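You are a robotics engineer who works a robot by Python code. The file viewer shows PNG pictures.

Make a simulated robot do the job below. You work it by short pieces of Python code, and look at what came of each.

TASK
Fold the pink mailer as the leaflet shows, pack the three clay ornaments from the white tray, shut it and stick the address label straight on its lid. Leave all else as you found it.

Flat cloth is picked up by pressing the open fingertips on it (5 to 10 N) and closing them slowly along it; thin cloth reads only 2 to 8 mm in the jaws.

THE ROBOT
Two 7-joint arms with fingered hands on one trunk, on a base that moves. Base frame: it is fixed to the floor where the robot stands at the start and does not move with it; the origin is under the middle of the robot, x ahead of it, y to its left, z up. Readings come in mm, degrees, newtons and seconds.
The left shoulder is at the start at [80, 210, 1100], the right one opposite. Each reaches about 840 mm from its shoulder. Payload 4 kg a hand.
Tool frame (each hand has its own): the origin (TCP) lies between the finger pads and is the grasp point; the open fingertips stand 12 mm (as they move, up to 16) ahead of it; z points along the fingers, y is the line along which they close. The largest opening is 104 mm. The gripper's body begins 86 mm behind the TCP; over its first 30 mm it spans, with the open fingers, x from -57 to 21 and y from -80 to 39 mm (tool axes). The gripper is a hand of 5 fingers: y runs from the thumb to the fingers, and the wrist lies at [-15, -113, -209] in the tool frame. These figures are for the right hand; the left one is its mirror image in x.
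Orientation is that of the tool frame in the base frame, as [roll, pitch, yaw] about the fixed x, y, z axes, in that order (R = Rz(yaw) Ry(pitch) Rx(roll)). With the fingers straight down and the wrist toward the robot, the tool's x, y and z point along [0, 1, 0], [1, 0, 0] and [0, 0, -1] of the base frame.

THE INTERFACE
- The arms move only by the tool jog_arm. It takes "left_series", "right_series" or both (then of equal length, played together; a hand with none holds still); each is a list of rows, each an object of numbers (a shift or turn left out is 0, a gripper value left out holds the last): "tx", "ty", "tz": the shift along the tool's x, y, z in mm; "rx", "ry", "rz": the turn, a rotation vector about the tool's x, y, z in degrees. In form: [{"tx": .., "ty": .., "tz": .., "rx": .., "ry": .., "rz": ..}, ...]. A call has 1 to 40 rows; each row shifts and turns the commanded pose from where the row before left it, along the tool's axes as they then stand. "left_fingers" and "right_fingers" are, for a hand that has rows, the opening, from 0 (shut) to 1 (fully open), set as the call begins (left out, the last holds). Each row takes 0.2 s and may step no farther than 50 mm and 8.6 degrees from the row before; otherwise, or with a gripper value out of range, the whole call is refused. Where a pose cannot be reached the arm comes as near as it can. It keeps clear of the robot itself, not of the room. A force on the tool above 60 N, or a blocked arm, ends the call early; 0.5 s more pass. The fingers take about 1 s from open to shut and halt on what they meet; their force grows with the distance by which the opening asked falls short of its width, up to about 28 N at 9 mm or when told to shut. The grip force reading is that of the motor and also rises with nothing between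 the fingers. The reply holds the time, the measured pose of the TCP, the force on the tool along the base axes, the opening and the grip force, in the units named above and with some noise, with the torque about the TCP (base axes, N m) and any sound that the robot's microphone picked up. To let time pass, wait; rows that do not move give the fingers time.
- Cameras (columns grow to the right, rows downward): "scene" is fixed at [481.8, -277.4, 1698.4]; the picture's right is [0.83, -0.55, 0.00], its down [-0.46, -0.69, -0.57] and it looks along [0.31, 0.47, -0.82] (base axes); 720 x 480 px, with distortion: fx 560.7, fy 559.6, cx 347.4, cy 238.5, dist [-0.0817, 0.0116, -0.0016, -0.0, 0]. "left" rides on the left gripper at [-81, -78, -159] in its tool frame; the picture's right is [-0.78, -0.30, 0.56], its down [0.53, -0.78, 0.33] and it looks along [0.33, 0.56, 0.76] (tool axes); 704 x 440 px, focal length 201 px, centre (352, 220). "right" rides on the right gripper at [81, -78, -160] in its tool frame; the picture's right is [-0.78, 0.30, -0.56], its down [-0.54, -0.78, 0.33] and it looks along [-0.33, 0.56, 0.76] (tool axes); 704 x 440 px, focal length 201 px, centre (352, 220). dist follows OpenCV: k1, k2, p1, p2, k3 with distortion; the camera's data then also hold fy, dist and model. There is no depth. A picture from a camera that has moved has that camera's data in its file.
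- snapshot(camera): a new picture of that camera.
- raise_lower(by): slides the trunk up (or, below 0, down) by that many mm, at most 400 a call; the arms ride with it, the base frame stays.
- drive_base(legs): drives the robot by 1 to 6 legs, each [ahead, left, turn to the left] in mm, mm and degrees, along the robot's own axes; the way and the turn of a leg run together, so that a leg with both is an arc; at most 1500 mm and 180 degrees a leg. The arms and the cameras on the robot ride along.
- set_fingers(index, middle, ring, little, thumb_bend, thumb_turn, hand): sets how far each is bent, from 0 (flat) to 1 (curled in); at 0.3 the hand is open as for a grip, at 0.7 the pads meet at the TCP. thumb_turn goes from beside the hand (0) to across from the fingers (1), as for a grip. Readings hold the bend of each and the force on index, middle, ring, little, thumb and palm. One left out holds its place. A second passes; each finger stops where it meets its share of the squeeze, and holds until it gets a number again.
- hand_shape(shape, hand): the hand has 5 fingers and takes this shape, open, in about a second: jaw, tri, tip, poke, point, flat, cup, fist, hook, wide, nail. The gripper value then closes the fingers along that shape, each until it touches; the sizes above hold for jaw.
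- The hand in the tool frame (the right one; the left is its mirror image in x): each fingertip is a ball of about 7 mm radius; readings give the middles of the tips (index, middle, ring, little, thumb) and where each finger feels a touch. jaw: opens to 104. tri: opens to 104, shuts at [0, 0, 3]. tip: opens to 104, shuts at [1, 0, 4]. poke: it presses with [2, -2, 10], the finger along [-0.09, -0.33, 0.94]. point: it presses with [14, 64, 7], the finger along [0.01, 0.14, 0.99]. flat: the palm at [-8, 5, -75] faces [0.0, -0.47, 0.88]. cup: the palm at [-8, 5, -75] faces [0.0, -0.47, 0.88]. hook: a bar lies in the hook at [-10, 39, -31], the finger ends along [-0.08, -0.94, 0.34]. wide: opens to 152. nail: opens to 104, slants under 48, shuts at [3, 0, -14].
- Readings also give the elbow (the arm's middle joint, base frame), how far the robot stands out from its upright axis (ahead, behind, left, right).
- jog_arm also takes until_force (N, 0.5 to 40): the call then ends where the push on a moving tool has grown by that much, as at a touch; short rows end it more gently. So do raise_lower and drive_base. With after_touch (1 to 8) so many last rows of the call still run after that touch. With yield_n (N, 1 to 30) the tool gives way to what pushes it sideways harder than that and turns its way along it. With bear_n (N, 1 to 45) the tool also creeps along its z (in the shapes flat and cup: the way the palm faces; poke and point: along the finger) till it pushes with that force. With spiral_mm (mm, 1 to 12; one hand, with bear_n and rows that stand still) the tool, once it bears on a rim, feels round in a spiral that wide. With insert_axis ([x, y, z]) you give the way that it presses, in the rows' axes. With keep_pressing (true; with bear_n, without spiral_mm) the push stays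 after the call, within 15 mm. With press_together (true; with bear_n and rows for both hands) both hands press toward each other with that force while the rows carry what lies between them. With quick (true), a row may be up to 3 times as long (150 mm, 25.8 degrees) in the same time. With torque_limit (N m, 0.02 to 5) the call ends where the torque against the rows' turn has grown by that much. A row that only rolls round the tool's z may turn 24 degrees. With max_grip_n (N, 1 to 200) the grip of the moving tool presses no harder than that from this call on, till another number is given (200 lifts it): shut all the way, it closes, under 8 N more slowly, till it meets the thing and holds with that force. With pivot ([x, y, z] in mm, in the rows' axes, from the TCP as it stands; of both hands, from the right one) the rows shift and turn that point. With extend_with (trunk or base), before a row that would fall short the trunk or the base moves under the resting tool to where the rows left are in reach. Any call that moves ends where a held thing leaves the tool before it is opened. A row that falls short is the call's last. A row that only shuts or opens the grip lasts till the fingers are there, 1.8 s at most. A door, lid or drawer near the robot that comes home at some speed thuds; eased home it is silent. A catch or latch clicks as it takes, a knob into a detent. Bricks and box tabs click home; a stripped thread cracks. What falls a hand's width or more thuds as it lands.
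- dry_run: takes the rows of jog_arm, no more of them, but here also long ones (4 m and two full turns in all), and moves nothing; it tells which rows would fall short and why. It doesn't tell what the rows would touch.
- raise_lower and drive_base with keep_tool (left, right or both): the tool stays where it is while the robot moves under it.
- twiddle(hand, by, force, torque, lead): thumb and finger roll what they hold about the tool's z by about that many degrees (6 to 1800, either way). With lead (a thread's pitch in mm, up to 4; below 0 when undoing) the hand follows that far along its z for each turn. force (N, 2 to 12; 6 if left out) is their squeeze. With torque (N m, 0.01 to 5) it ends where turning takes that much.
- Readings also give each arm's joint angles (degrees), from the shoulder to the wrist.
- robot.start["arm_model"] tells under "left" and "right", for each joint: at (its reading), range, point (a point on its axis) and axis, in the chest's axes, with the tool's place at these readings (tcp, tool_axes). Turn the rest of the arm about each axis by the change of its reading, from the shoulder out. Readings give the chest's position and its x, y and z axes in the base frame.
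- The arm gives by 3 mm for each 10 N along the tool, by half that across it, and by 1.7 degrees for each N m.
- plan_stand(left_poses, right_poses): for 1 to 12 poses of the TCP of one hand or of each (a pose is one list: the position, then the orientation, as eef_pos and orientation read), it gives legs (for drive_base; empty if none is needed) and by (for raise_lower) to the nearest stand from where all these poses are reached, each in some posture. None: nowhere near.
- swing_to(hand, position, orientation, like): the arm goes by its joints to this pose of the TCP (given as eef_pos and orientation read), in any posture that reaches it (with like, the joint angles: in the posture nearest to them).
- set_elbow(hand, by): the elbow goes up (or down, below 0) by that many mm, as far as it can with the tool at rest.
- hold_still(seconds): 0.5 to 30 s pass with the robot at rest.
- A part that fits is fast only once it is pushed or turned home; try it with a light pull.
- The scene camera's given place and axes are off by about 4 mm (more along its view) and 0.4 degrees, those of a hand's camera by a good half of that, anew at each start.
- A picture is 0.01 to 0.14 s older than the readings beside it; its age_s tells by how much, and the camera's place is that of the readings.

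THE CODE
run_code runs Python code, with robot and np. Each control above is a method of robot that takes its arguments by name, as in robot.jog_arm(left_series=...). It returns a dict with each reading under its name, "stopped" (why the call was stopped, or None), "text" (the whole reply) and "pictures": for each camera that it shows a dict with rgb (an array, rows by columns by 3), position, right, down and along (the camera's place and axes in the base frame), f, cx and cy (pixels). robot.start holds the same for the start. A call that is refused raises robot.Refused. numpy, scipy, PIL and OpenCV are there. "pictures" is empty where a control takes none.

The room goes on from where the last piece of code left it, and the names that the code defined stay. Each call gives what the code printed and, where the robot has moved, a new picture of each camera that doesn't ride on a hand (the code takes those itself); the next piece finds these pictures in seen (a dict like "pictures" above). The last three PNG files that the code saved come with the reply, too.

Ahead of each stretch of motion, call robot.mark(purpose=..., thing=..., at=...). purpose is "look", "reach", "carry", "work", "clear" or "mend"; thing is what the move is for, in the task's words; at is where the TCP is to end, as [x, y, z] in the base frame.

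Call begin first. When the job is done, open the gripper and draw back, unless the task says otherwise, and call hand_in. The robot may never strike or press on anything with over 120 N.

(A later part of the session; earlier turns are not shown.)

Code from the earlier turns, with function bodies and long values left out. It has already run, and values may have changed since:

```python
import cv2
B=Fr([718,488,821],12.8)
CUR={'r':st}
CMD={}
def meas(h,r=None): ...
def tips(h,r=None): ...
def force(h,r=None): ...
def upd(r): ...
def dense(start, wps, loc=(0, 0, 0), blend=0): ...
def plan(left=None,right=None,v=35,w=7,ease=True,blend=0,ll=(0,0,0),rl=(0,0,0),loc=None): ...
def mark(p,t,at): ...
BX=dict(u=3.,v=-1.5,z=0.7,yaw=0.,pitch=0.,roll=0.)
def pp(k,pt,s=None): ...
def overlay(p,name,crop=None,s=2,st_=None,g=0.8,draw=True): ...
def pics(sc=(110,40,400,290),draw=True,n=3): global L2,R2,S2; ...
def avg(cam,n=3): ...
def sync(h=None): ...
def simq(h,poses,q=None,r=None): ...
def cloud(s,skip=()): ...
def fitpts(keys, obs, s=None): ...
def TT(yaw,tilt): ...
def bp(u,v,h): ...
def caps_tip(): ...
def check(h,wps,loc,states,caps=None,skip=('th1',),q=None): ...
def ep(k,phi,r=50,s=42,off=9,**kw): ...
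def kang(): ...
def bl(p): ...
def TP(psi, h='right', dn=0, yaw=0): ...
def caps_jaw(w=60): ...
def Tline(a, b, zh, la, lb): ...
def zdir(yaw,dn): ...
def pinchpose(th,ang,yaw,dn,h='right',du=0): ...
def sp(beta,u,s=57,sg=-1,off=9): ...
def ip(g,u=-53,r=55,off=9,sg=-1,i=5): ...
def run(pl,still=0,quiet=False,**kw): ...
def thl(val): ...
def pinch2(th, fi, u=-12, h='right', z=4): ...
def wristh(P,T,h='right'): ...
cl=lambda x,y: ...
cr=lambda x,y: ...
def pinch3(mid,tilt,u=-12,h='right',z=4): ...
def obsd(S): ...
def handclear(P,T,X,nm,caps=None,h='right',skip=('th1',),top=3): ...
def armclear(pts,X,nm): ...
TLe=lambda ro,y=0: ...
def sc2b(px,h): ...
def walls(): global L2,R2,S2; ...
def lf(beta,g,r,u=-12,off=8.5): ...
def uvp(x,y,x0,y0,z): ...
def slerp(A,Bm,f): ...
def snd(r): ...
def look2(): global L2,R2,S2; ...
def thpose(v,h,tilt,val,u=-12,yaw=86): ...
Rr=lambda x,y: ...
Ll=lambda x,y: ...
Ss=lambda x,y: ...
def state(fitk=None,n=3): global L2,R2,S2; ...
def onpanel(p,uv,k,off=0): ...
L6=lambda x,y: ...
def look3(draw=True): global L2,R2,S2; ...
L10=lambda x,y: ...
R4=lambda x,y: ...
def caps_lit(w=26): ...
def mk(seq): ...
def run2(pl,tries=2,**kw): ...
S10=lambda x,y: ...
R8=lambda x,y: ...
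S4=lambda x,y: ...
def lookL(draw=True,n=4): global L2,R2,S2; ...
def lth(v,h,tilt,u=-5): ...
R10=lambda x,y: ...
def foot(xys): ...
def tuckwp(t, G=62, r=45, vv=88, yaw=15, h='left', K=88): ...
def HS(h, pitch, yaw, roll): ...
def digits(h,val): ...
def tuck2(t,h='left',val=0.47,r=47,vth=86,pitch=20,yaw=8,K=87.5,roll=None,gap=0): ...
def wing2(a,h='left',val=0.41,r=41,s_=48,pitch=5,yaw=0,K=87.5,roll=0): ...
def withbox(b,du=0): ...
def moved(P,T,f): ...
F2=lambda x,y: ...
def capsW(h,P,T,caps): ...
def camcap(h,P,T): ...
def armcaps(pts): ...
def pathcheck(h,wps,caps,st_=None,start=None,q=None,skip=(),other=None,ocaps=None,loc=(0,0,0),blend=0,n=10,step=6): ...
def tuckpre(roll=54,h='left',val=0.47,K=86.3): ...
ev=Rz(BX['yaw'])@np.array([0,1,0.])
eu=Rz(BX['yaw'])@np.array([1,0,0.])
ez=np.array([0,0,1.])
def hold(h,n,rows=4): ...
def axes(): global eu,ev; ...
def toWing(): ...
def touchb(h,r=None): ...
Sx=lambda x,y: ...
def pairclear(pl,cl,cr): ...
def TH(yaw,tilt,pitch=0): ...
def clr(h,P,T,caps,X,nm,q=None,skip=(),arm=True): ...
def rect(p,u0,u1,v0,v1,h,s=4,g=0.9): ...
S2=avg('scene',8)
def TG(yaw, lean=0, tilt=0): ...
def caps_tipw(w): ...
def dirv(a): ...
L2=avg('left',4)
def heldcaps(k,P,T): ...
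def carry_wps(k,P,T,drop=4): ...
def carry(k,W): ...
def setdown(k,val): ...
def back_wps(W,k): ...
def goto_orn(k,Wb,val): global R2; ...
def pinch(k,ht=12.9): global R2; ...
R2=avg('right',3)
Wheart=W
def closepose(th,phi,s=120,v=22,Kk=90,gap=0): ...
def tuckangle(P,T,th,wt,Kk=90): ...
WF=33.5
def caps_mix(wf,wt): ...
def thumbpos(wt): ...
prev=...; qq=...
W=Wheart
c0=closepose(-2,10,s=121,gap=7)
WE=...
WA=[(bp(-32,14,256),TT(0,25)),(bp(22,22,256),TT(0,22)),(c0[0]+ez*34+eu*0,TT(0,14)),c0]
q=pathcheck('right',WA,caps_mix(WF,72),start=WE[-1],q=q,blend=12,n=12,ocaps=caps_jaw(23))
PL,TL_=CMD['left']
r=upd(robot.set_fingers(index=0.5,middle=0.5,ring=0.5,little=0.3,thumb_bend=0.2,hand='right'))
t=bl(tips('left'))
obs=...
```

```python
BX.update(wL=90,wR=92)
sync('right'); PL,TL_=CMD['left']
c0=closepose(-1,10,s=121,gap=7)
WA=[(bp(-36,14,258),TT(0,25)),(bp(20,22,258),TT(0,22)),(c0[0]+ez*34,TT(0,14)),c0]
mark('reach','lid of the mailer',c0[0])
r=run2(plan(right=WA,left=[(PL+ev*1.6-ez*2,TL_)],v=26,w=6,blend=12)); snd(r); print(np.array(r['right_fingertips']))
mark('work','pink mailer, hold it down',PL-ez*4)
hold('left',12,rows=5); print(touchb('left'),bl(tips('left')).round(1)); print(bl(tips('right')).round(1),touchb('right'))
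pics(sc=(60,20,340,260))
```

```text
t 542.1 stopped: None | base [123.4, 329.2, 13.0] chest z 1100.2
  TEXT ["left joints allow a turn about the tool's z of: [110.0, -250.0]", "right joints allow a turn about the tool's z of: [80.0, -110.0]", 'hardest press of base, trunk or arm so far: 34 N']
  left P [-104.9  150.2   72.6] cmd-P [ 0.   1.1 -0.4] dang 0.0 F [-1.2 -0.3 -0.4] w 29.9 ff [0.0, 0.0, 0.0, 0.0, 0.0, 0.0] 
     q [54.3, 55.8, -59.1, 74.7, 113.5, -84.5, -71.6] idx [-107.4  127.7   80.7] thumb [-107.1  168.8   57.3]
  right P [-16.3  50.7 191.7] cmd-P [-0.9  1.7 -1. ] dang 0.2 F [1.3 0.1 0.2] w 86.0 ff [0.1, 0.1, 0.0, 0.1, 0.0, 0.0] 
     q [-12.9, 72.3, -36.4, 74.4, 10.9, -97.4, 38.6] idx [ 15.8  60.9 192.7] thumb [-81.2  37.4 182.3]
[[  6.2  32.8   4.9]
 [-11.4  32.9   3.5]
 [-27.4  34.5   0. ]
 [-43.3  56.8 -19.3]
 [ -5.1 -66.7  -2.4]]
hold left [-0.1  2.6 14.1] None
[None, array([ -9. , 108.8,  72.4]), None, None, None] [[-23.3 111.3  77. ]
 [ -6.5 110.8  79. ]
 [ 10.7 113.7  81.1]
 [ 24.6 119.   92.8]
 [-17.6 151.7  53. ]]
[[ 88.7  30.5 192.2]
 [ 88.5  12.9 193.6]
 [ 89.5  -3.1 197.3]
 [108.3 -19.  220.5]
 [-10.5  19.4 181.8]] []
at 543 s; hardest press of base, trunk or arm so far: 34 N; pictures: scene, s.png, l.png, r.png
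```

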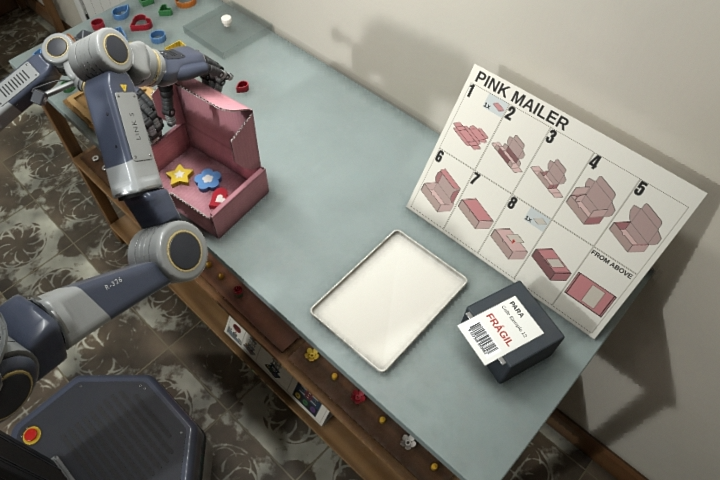

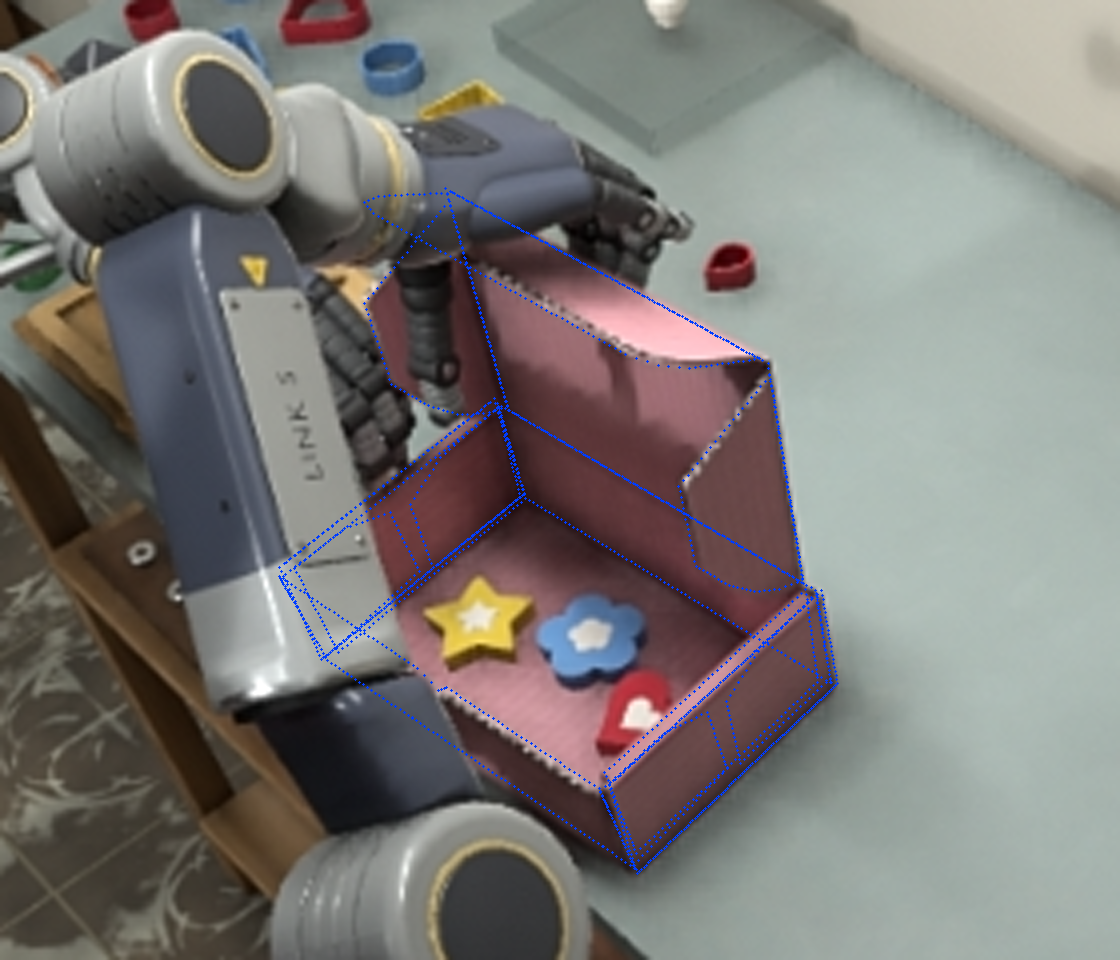

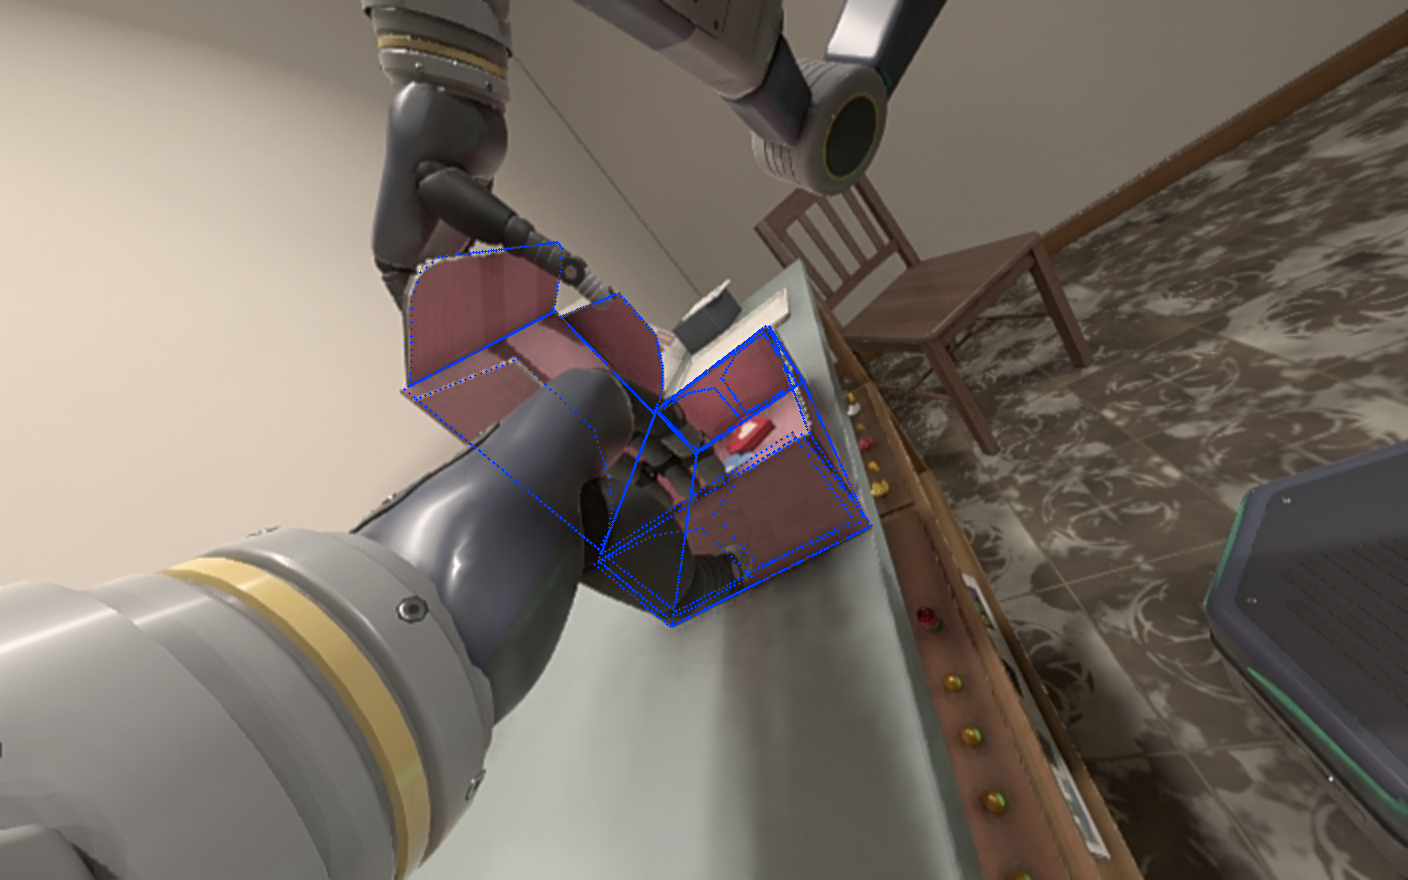

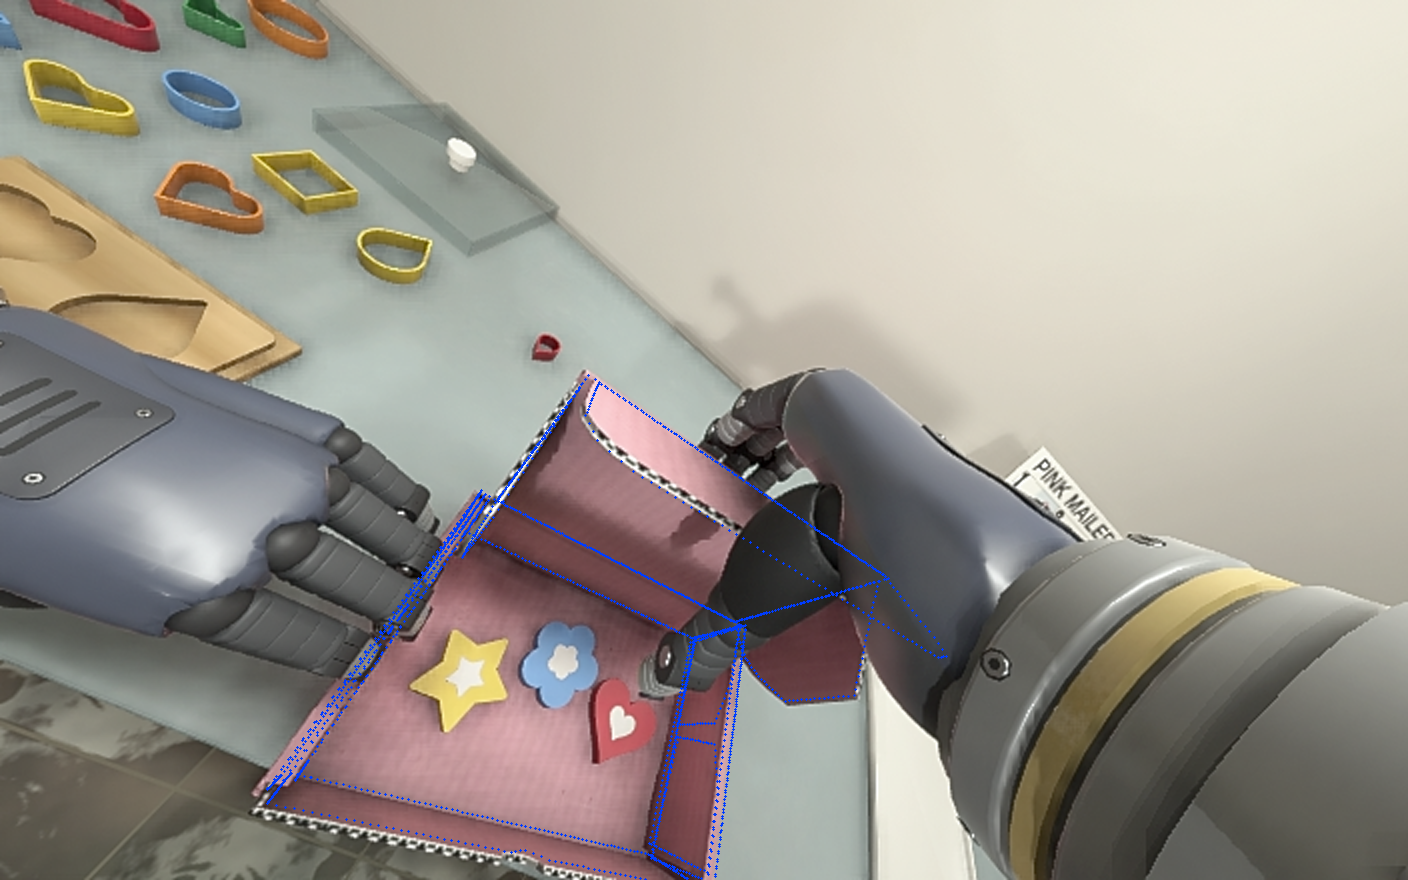

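```python
print(bl(B.l(R2['position'])))
overlay(R2,'r.png',(120,230,270,410),7,draw=False,g=0.7); overlay(R2,'r2.png',(120,230,270,410),7,draw=True,g=0.7); overlay(L2,'l.png',(300,190,420,310),8,draw=False,g=0.55)
print(CUR['r']['left_finger forces'],CUR['r']['left_touch'])
```

```text
[-51.  107.  336.3]
[0.2, 13.5, 0.0, 0.0, 0.0, 0.0] [None, [8.8, 22.6, 10.1], None, None, None]
at 543 s; hardest press of base, trunk or arm so far: 34 N; pictures: r.png, r2.png, l.png
```

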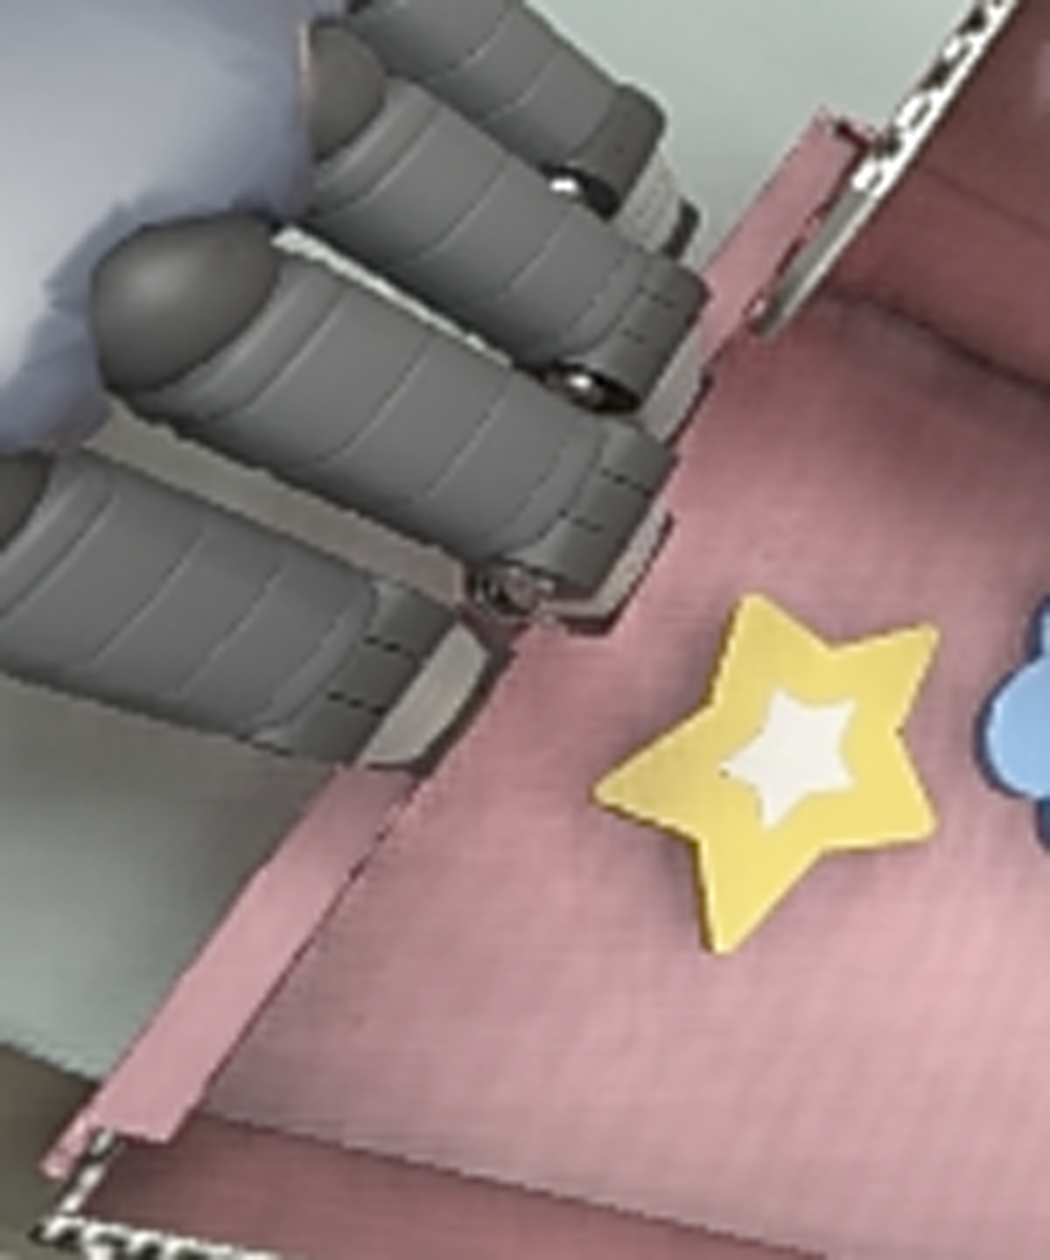

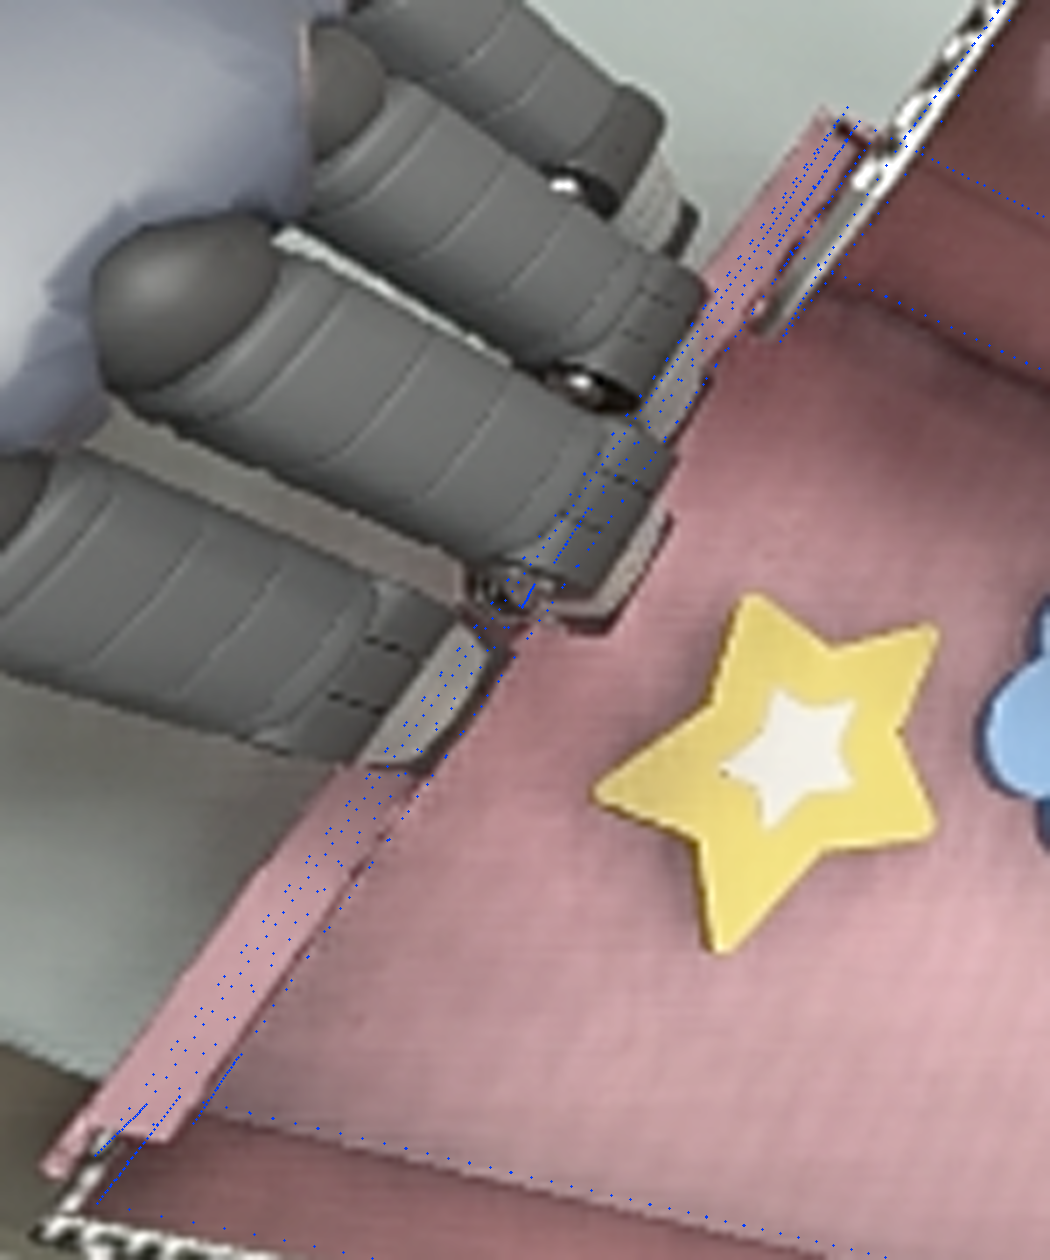

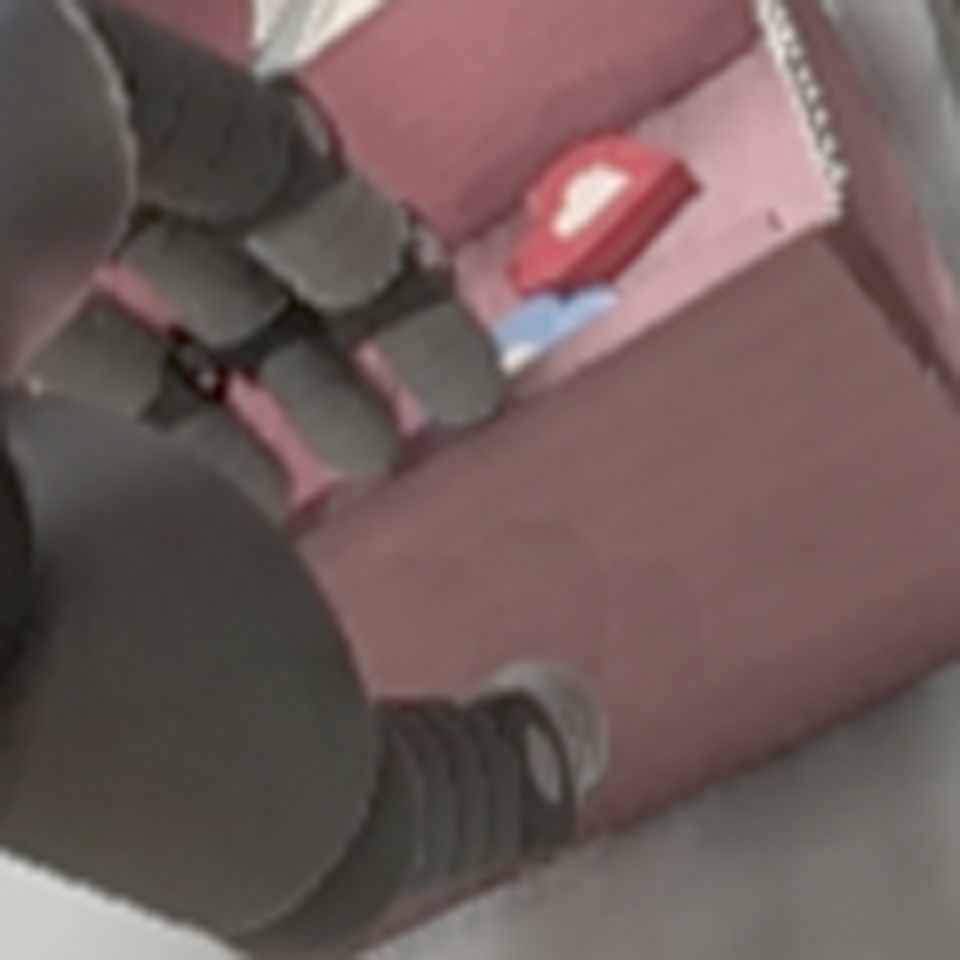

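```python
sync('left'); PL,TL_=CMD['left']; Pm,Tm=meas('left')
piv=Tm.T@(bp(-7,110.5,73.5)-Pm)
Rr_=cv2.Rodrigues(-eu*np.radians(16))[0]; Tn=Rr_@TL_
print(Tn[:,2],TL_[:,2])
pathcheck('left',[(PL+TL_@piv+ez*0.5,Tn)],caps_jaw(23),loc=piv,n=2,skip=('ix1','mi1','ri1'),ocaps=caps_mix(33,72))
mark('work','pink mailer, hold it down',PL+TL_@piv-Tn@piv)
r=run2(plan(left=[(PL+TL_@piv+ez*0.5,Tn)],w=4,loc=piv)); snd(r)
hold('left',11,rows=3); print(touchb('left'),bl(tips('left')).round(1),CUR['r']['left_finger forces'])
R2=avg('right',3); overlay(R2,'r.png',(120,230,270,410),7,draw=True,g=0.7)
```

```text
[ 0.1 -0.7 -0.7] [ 0.1 -0.5 -0.8]
[-104.  150.   63.] [ 54.  53. -58.  71. 116. -85. -77.] e0 li1-oL 11
[-104.  150.   61.] [ 54.  50. -56.  68. 119. -86. -81.] e0 li1-oL 11
t 544.9 stopped: None | base [123.4, 329.2, 13.0] chest z 1099.5
  TEXT ['left_touch: [-, [9.6, 22.4, 12.1], -, -, -]', "left joints allow a turn about the tool's z of: [90.0, -240.0]", 'hardest press of base, trunk or arm so far: 34 N']
  left P [-104.7  150.4   62.4] cmd-P [ 1.2 -1.9 -3.9] dang 0.3 F [ 0.9  2.5 10.5] w 31.4 ff [0.2, 11.2, 0.0, 0.0, 0.0, 0.0] 
     q [53.3, 46.8, -53.7, 66.5, 121.7, -88.1, -83.4] idx [-107.7  131.2   76.4] thumb [-106.   163.9   42.4]
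hold left [-0.2  2.  11.2] None
[array([-25. , 113.6,  70.6]), array([ -7.1, 109.3,  71.2]), None, None, None] [[-25.  115.1  76.8]
 [ -8.1 114.5  77.8]
 [  9.4 117.2  80. ]
 [ 23.3 125.5  89.8]
 [-18.9 146.1  42.5]] [0.9, 10.2, 0.0, 0.1, 0.1, 0.1]
at 546 s; hardest press of base, trunk or arm so far: 34 N; pictures: scene, r.png
```

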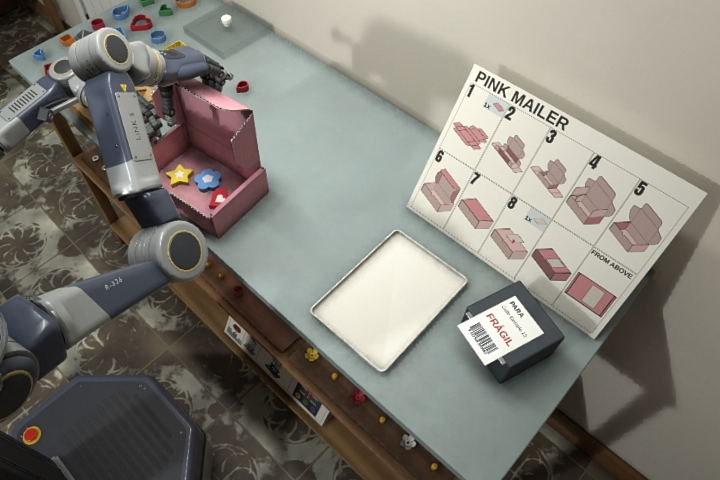

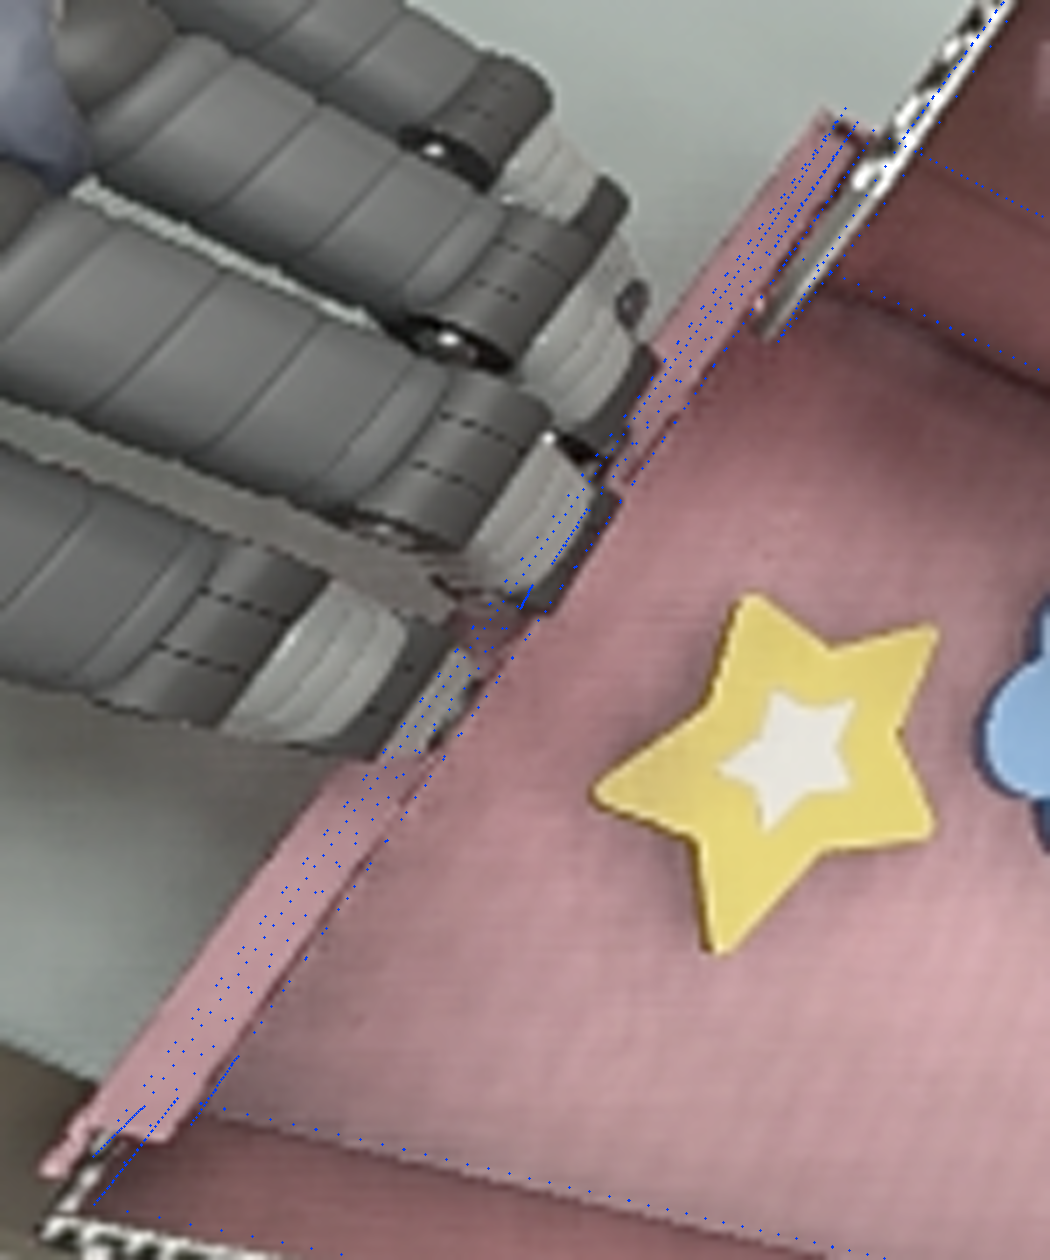

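```python
FT=np.array([-2.5,33,4.3])
W=[closepose(th,10,s=s_) for th,s_ in ((0,121),(8,121),(16,120.5),(24,120),(32,119.5))]
mark('work','lid of the mailer, shut',closepose(54,11,s=118)[0])
r=run2(plan(right=W,v=11,blend=4)); snd(r)
print(touchb('right'),force('left'),r['left_finger forces'],touchb('left'))
BX.update(K=90,lid=31)
pics(sc=(60,20,340,260))
```

```text
t 547.7 stopped: None | base [123.4, 329.2, 13.0] chest z 1097.6
  TEXT ['left_still pressing with: 11', 'left_touch: [-, [11.8, 20.6, 11.5], -, -, -]', 'right_touch: [[4.6, 28.7, 6.2], [-11.1, 29.2, 5.2], [-26.5, 27.8, 2.2], -, -]', "right joints allow a turn about the tool's z of: [80.0, -150.0]", 'hardest press of base, trunk or arm so far: 34 N']
  right P [-91.   41.8 174.7] cmd-P [ 1.4  1.5 -0.2] dang 0.2 F [2.3 0.2 1.5] w 87.3 ff [1.0, 0.4, 0.4, 0.1, 0.0, 0.1] 
     q [-11.6, 65.4, -39.5, 92.0, 9.0, -108.2, 43.7] idx [-56.6  50.9 177. ] thumb [-155.9   28.6  165.3]
[array([ 10.3,  27.8, 173.7]), array([ 10.6,  12.1, 174.8]), array([  8.7,  -3.3, 177.5]), None, None] [ 0.   0.9 12. ] [0.1, 11.6, 0.1, 0.0, 0.0, 0.0] [None, array([ -6.7, 108.9,  72.2]), None, None, None]
at 548 s; hardest press of base, trunk or arm so far: 34 N; pictures: scene, s.png, l.png, r.png
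```

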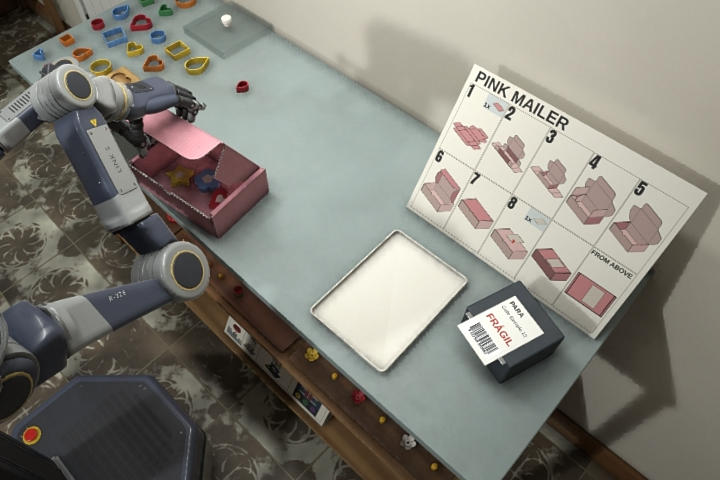

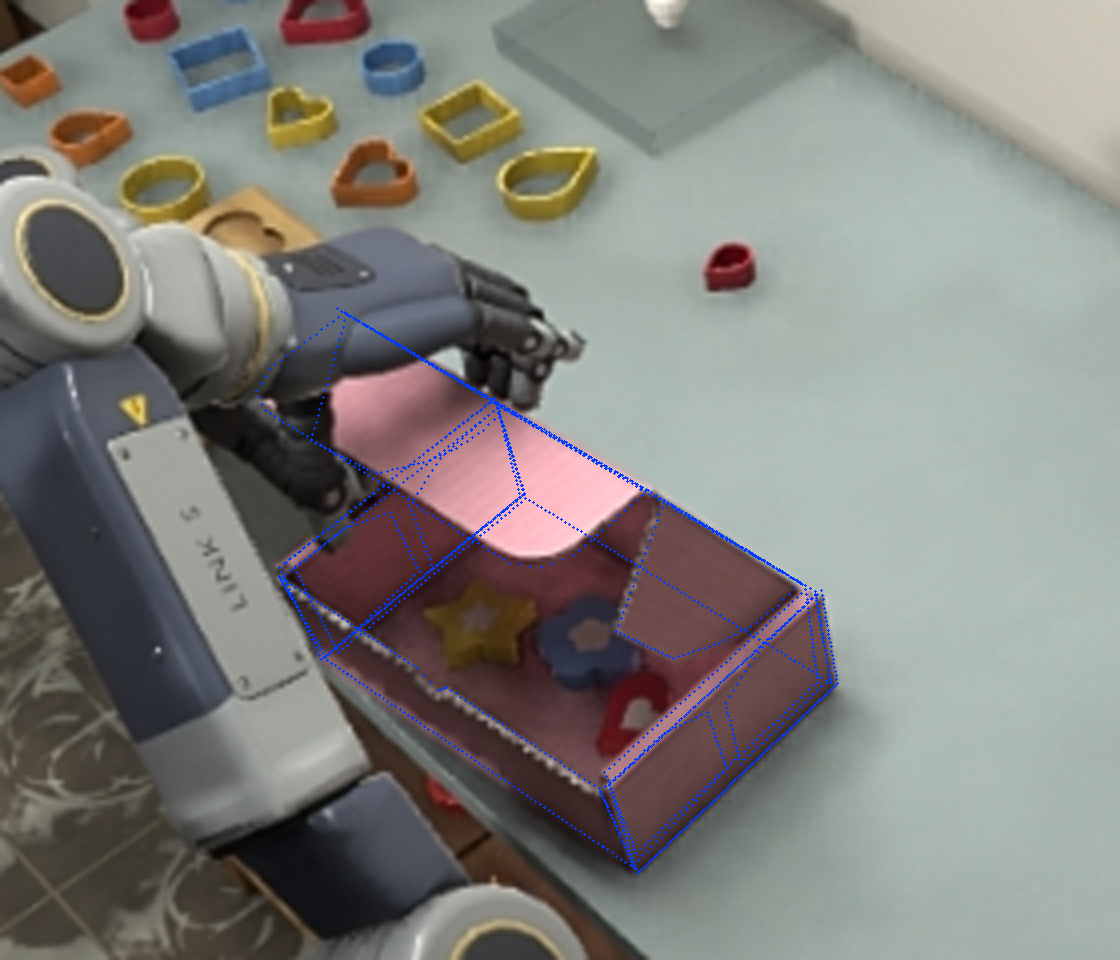

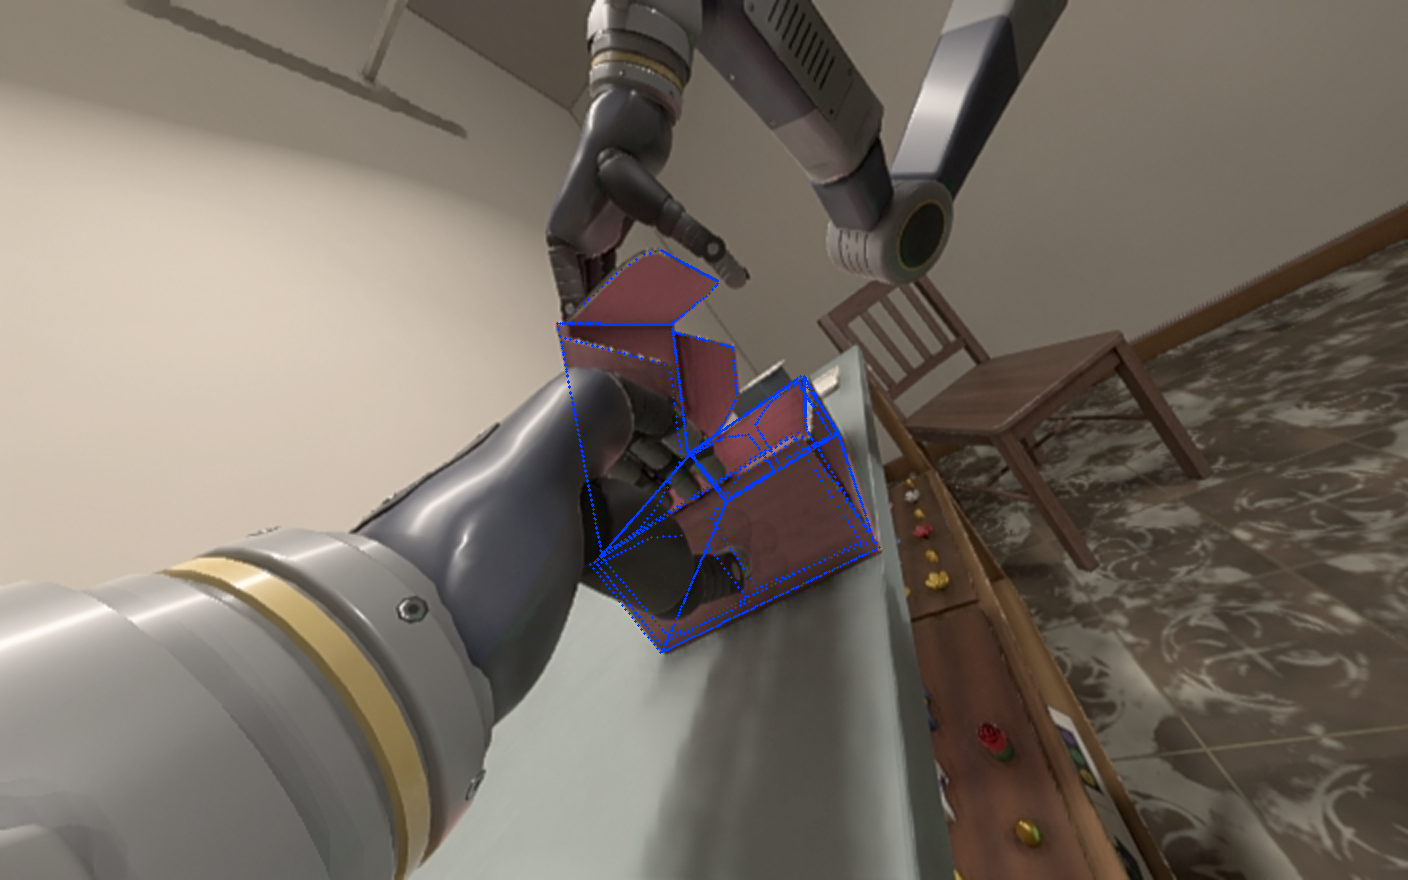

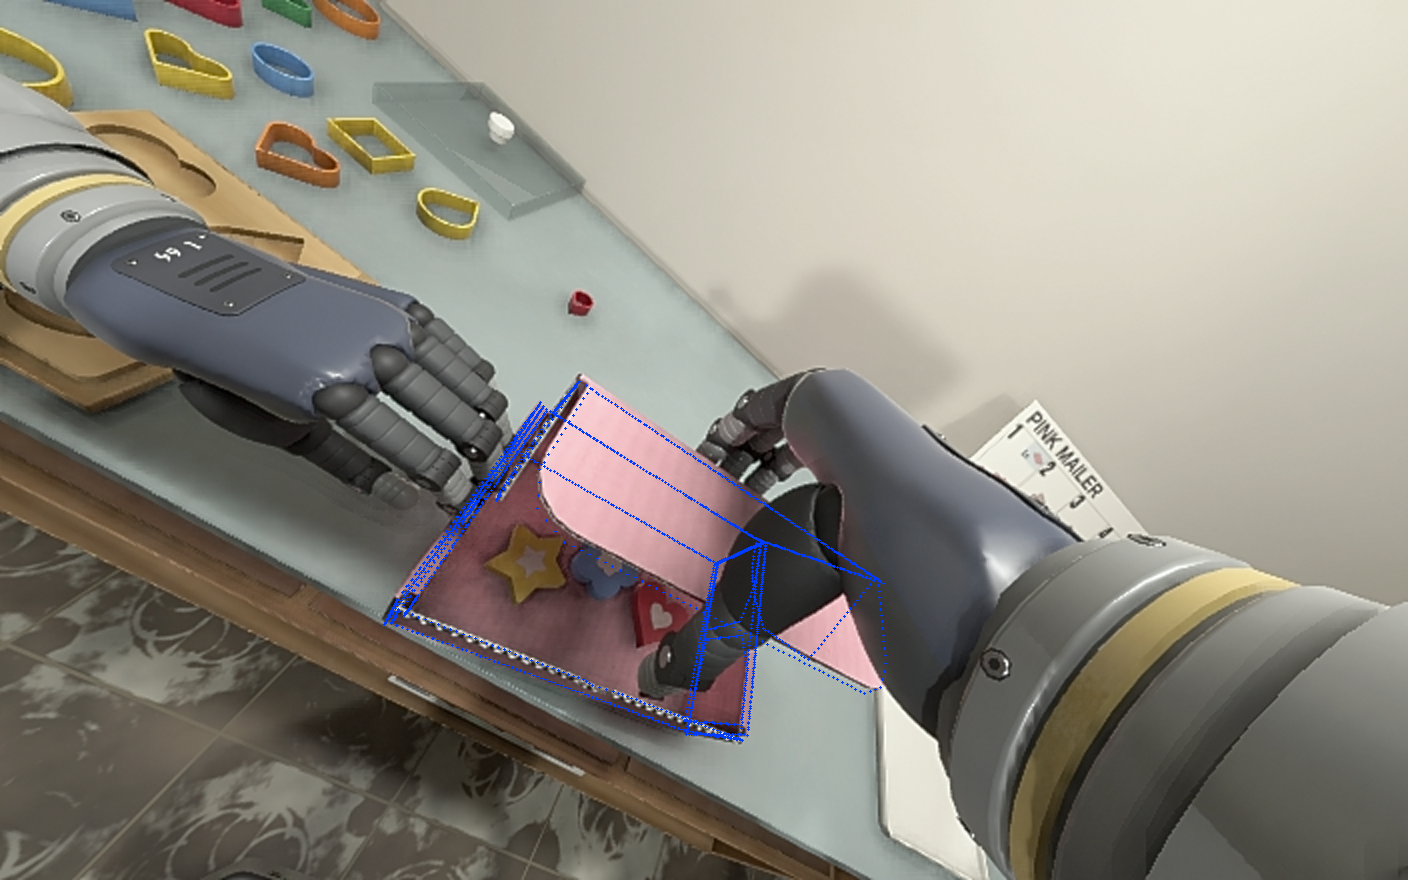

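```python
for th,phi,s_ in ((55,10,118),(57,8,120),(58,7,120)):
    P,T=closepose(th,phi,s=s_); print(th,phi,[tuple(np.round(tuckangle(P,T,th,wt))) for wt in (58,52,45,30,12)], simq('right',[(P,T)])[-1][0].round(0))
off=np.array([1.0,1.5,0])
W=[(closepose(th,phi,s=s_)[0]+off,closepose(th,phi,s=s_)[1]) for th,phi,s_ in ((40,9.5,119.5),(48,9,120),(57,8,120))]
r=run2(plan(right=W,v=11,blend=4)); snd(r)
print(touchb('right'),force('left'),r['left_finger forces'],touchb('left'))
BX.update(K=90,lid=56,tuck=58)
pics(sc=(60,20,340,260)); overlay(L2,'l.png',(270,140,470,340),5,g=0.7)
```

```text
55 10 [(np.float64(57.0), np.float64(69.0)), (np.float64(60.0), np.float64(63.0)), (np.float64(64.0), np.float64(57.0)), (np.float64(72.0), np.float64(42.0)), (np.float64(85.0), np.float64(23.0))] [ -11.   59.  -43.   99.    6. -110.   47.]
57 8 [(np.float64(51.0), np.float64(70.0)), (np.float64(53.0), np.float64(64.0)), (np.float64(57.0), np.float64(57.0)), (np.float64(64.0), np.float64(42.0)), (np.float64(74.0), np.float64(23.0))] [ -12.   60.  -42.   99.    8. -112.   47.]
58 7 [(np.float64(48.0), np.float64(70.0)), (np.float64(51.0), np.float64(64.0)), (np.float64(54.0), np.float64(57.0)), (np.float64(61.0), np.float64(42.0)), (np.float64(71.0), np.float64(23.0))] [ -12.   60.  -41.   98.    8. -112.   46.]
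t 549.4 stopped: None | base [123.4, 329.2, 13.0] chest z 1097.6
  TEXT ['left_still pressing with: 11', 'left_touch: [[-5.9, 18.0, 8.9], [10.4, 21.0, 11.3], -, -, -]', 'right_touch: [[8.0, 27.7, 7.9], -, -, -, -]', "right joints allow a turn about the tool's z of: [10.0, -170.0]", 'hardest press of base, trunk or arm so far: 34 N']
  right P [-127.9   38.5  144. ] cmd-P [-0.4  1.2 -1.5] dang 0.3 F [1.4 1.4 0.8] w 84.4 ff [1.7, 0.1, 0.1, 0.0, 0.1, 0.0] 
     q [-11.7, 59.3, -41.4, 99.2, 7.2, -112.0, 46.7] idx [-97.9  50.  144.5] thumb [-193.2   25.5  137. ]
[array([-27.5,  32.4, 140.1]), None, None, None, None] [ 0.5 -0.3 10.6] [0.3, 10.9, 0.0, 0.0, 0.1, 0.0] [array([-24.2, 112.2,  71.8]), array([ -7.8, 108.6,  72.5]), None, None, None]
at 549 s; hardest press of base, trunk or arm so far: 34 N; pictures: scene, s.png, r.png, l.png
```

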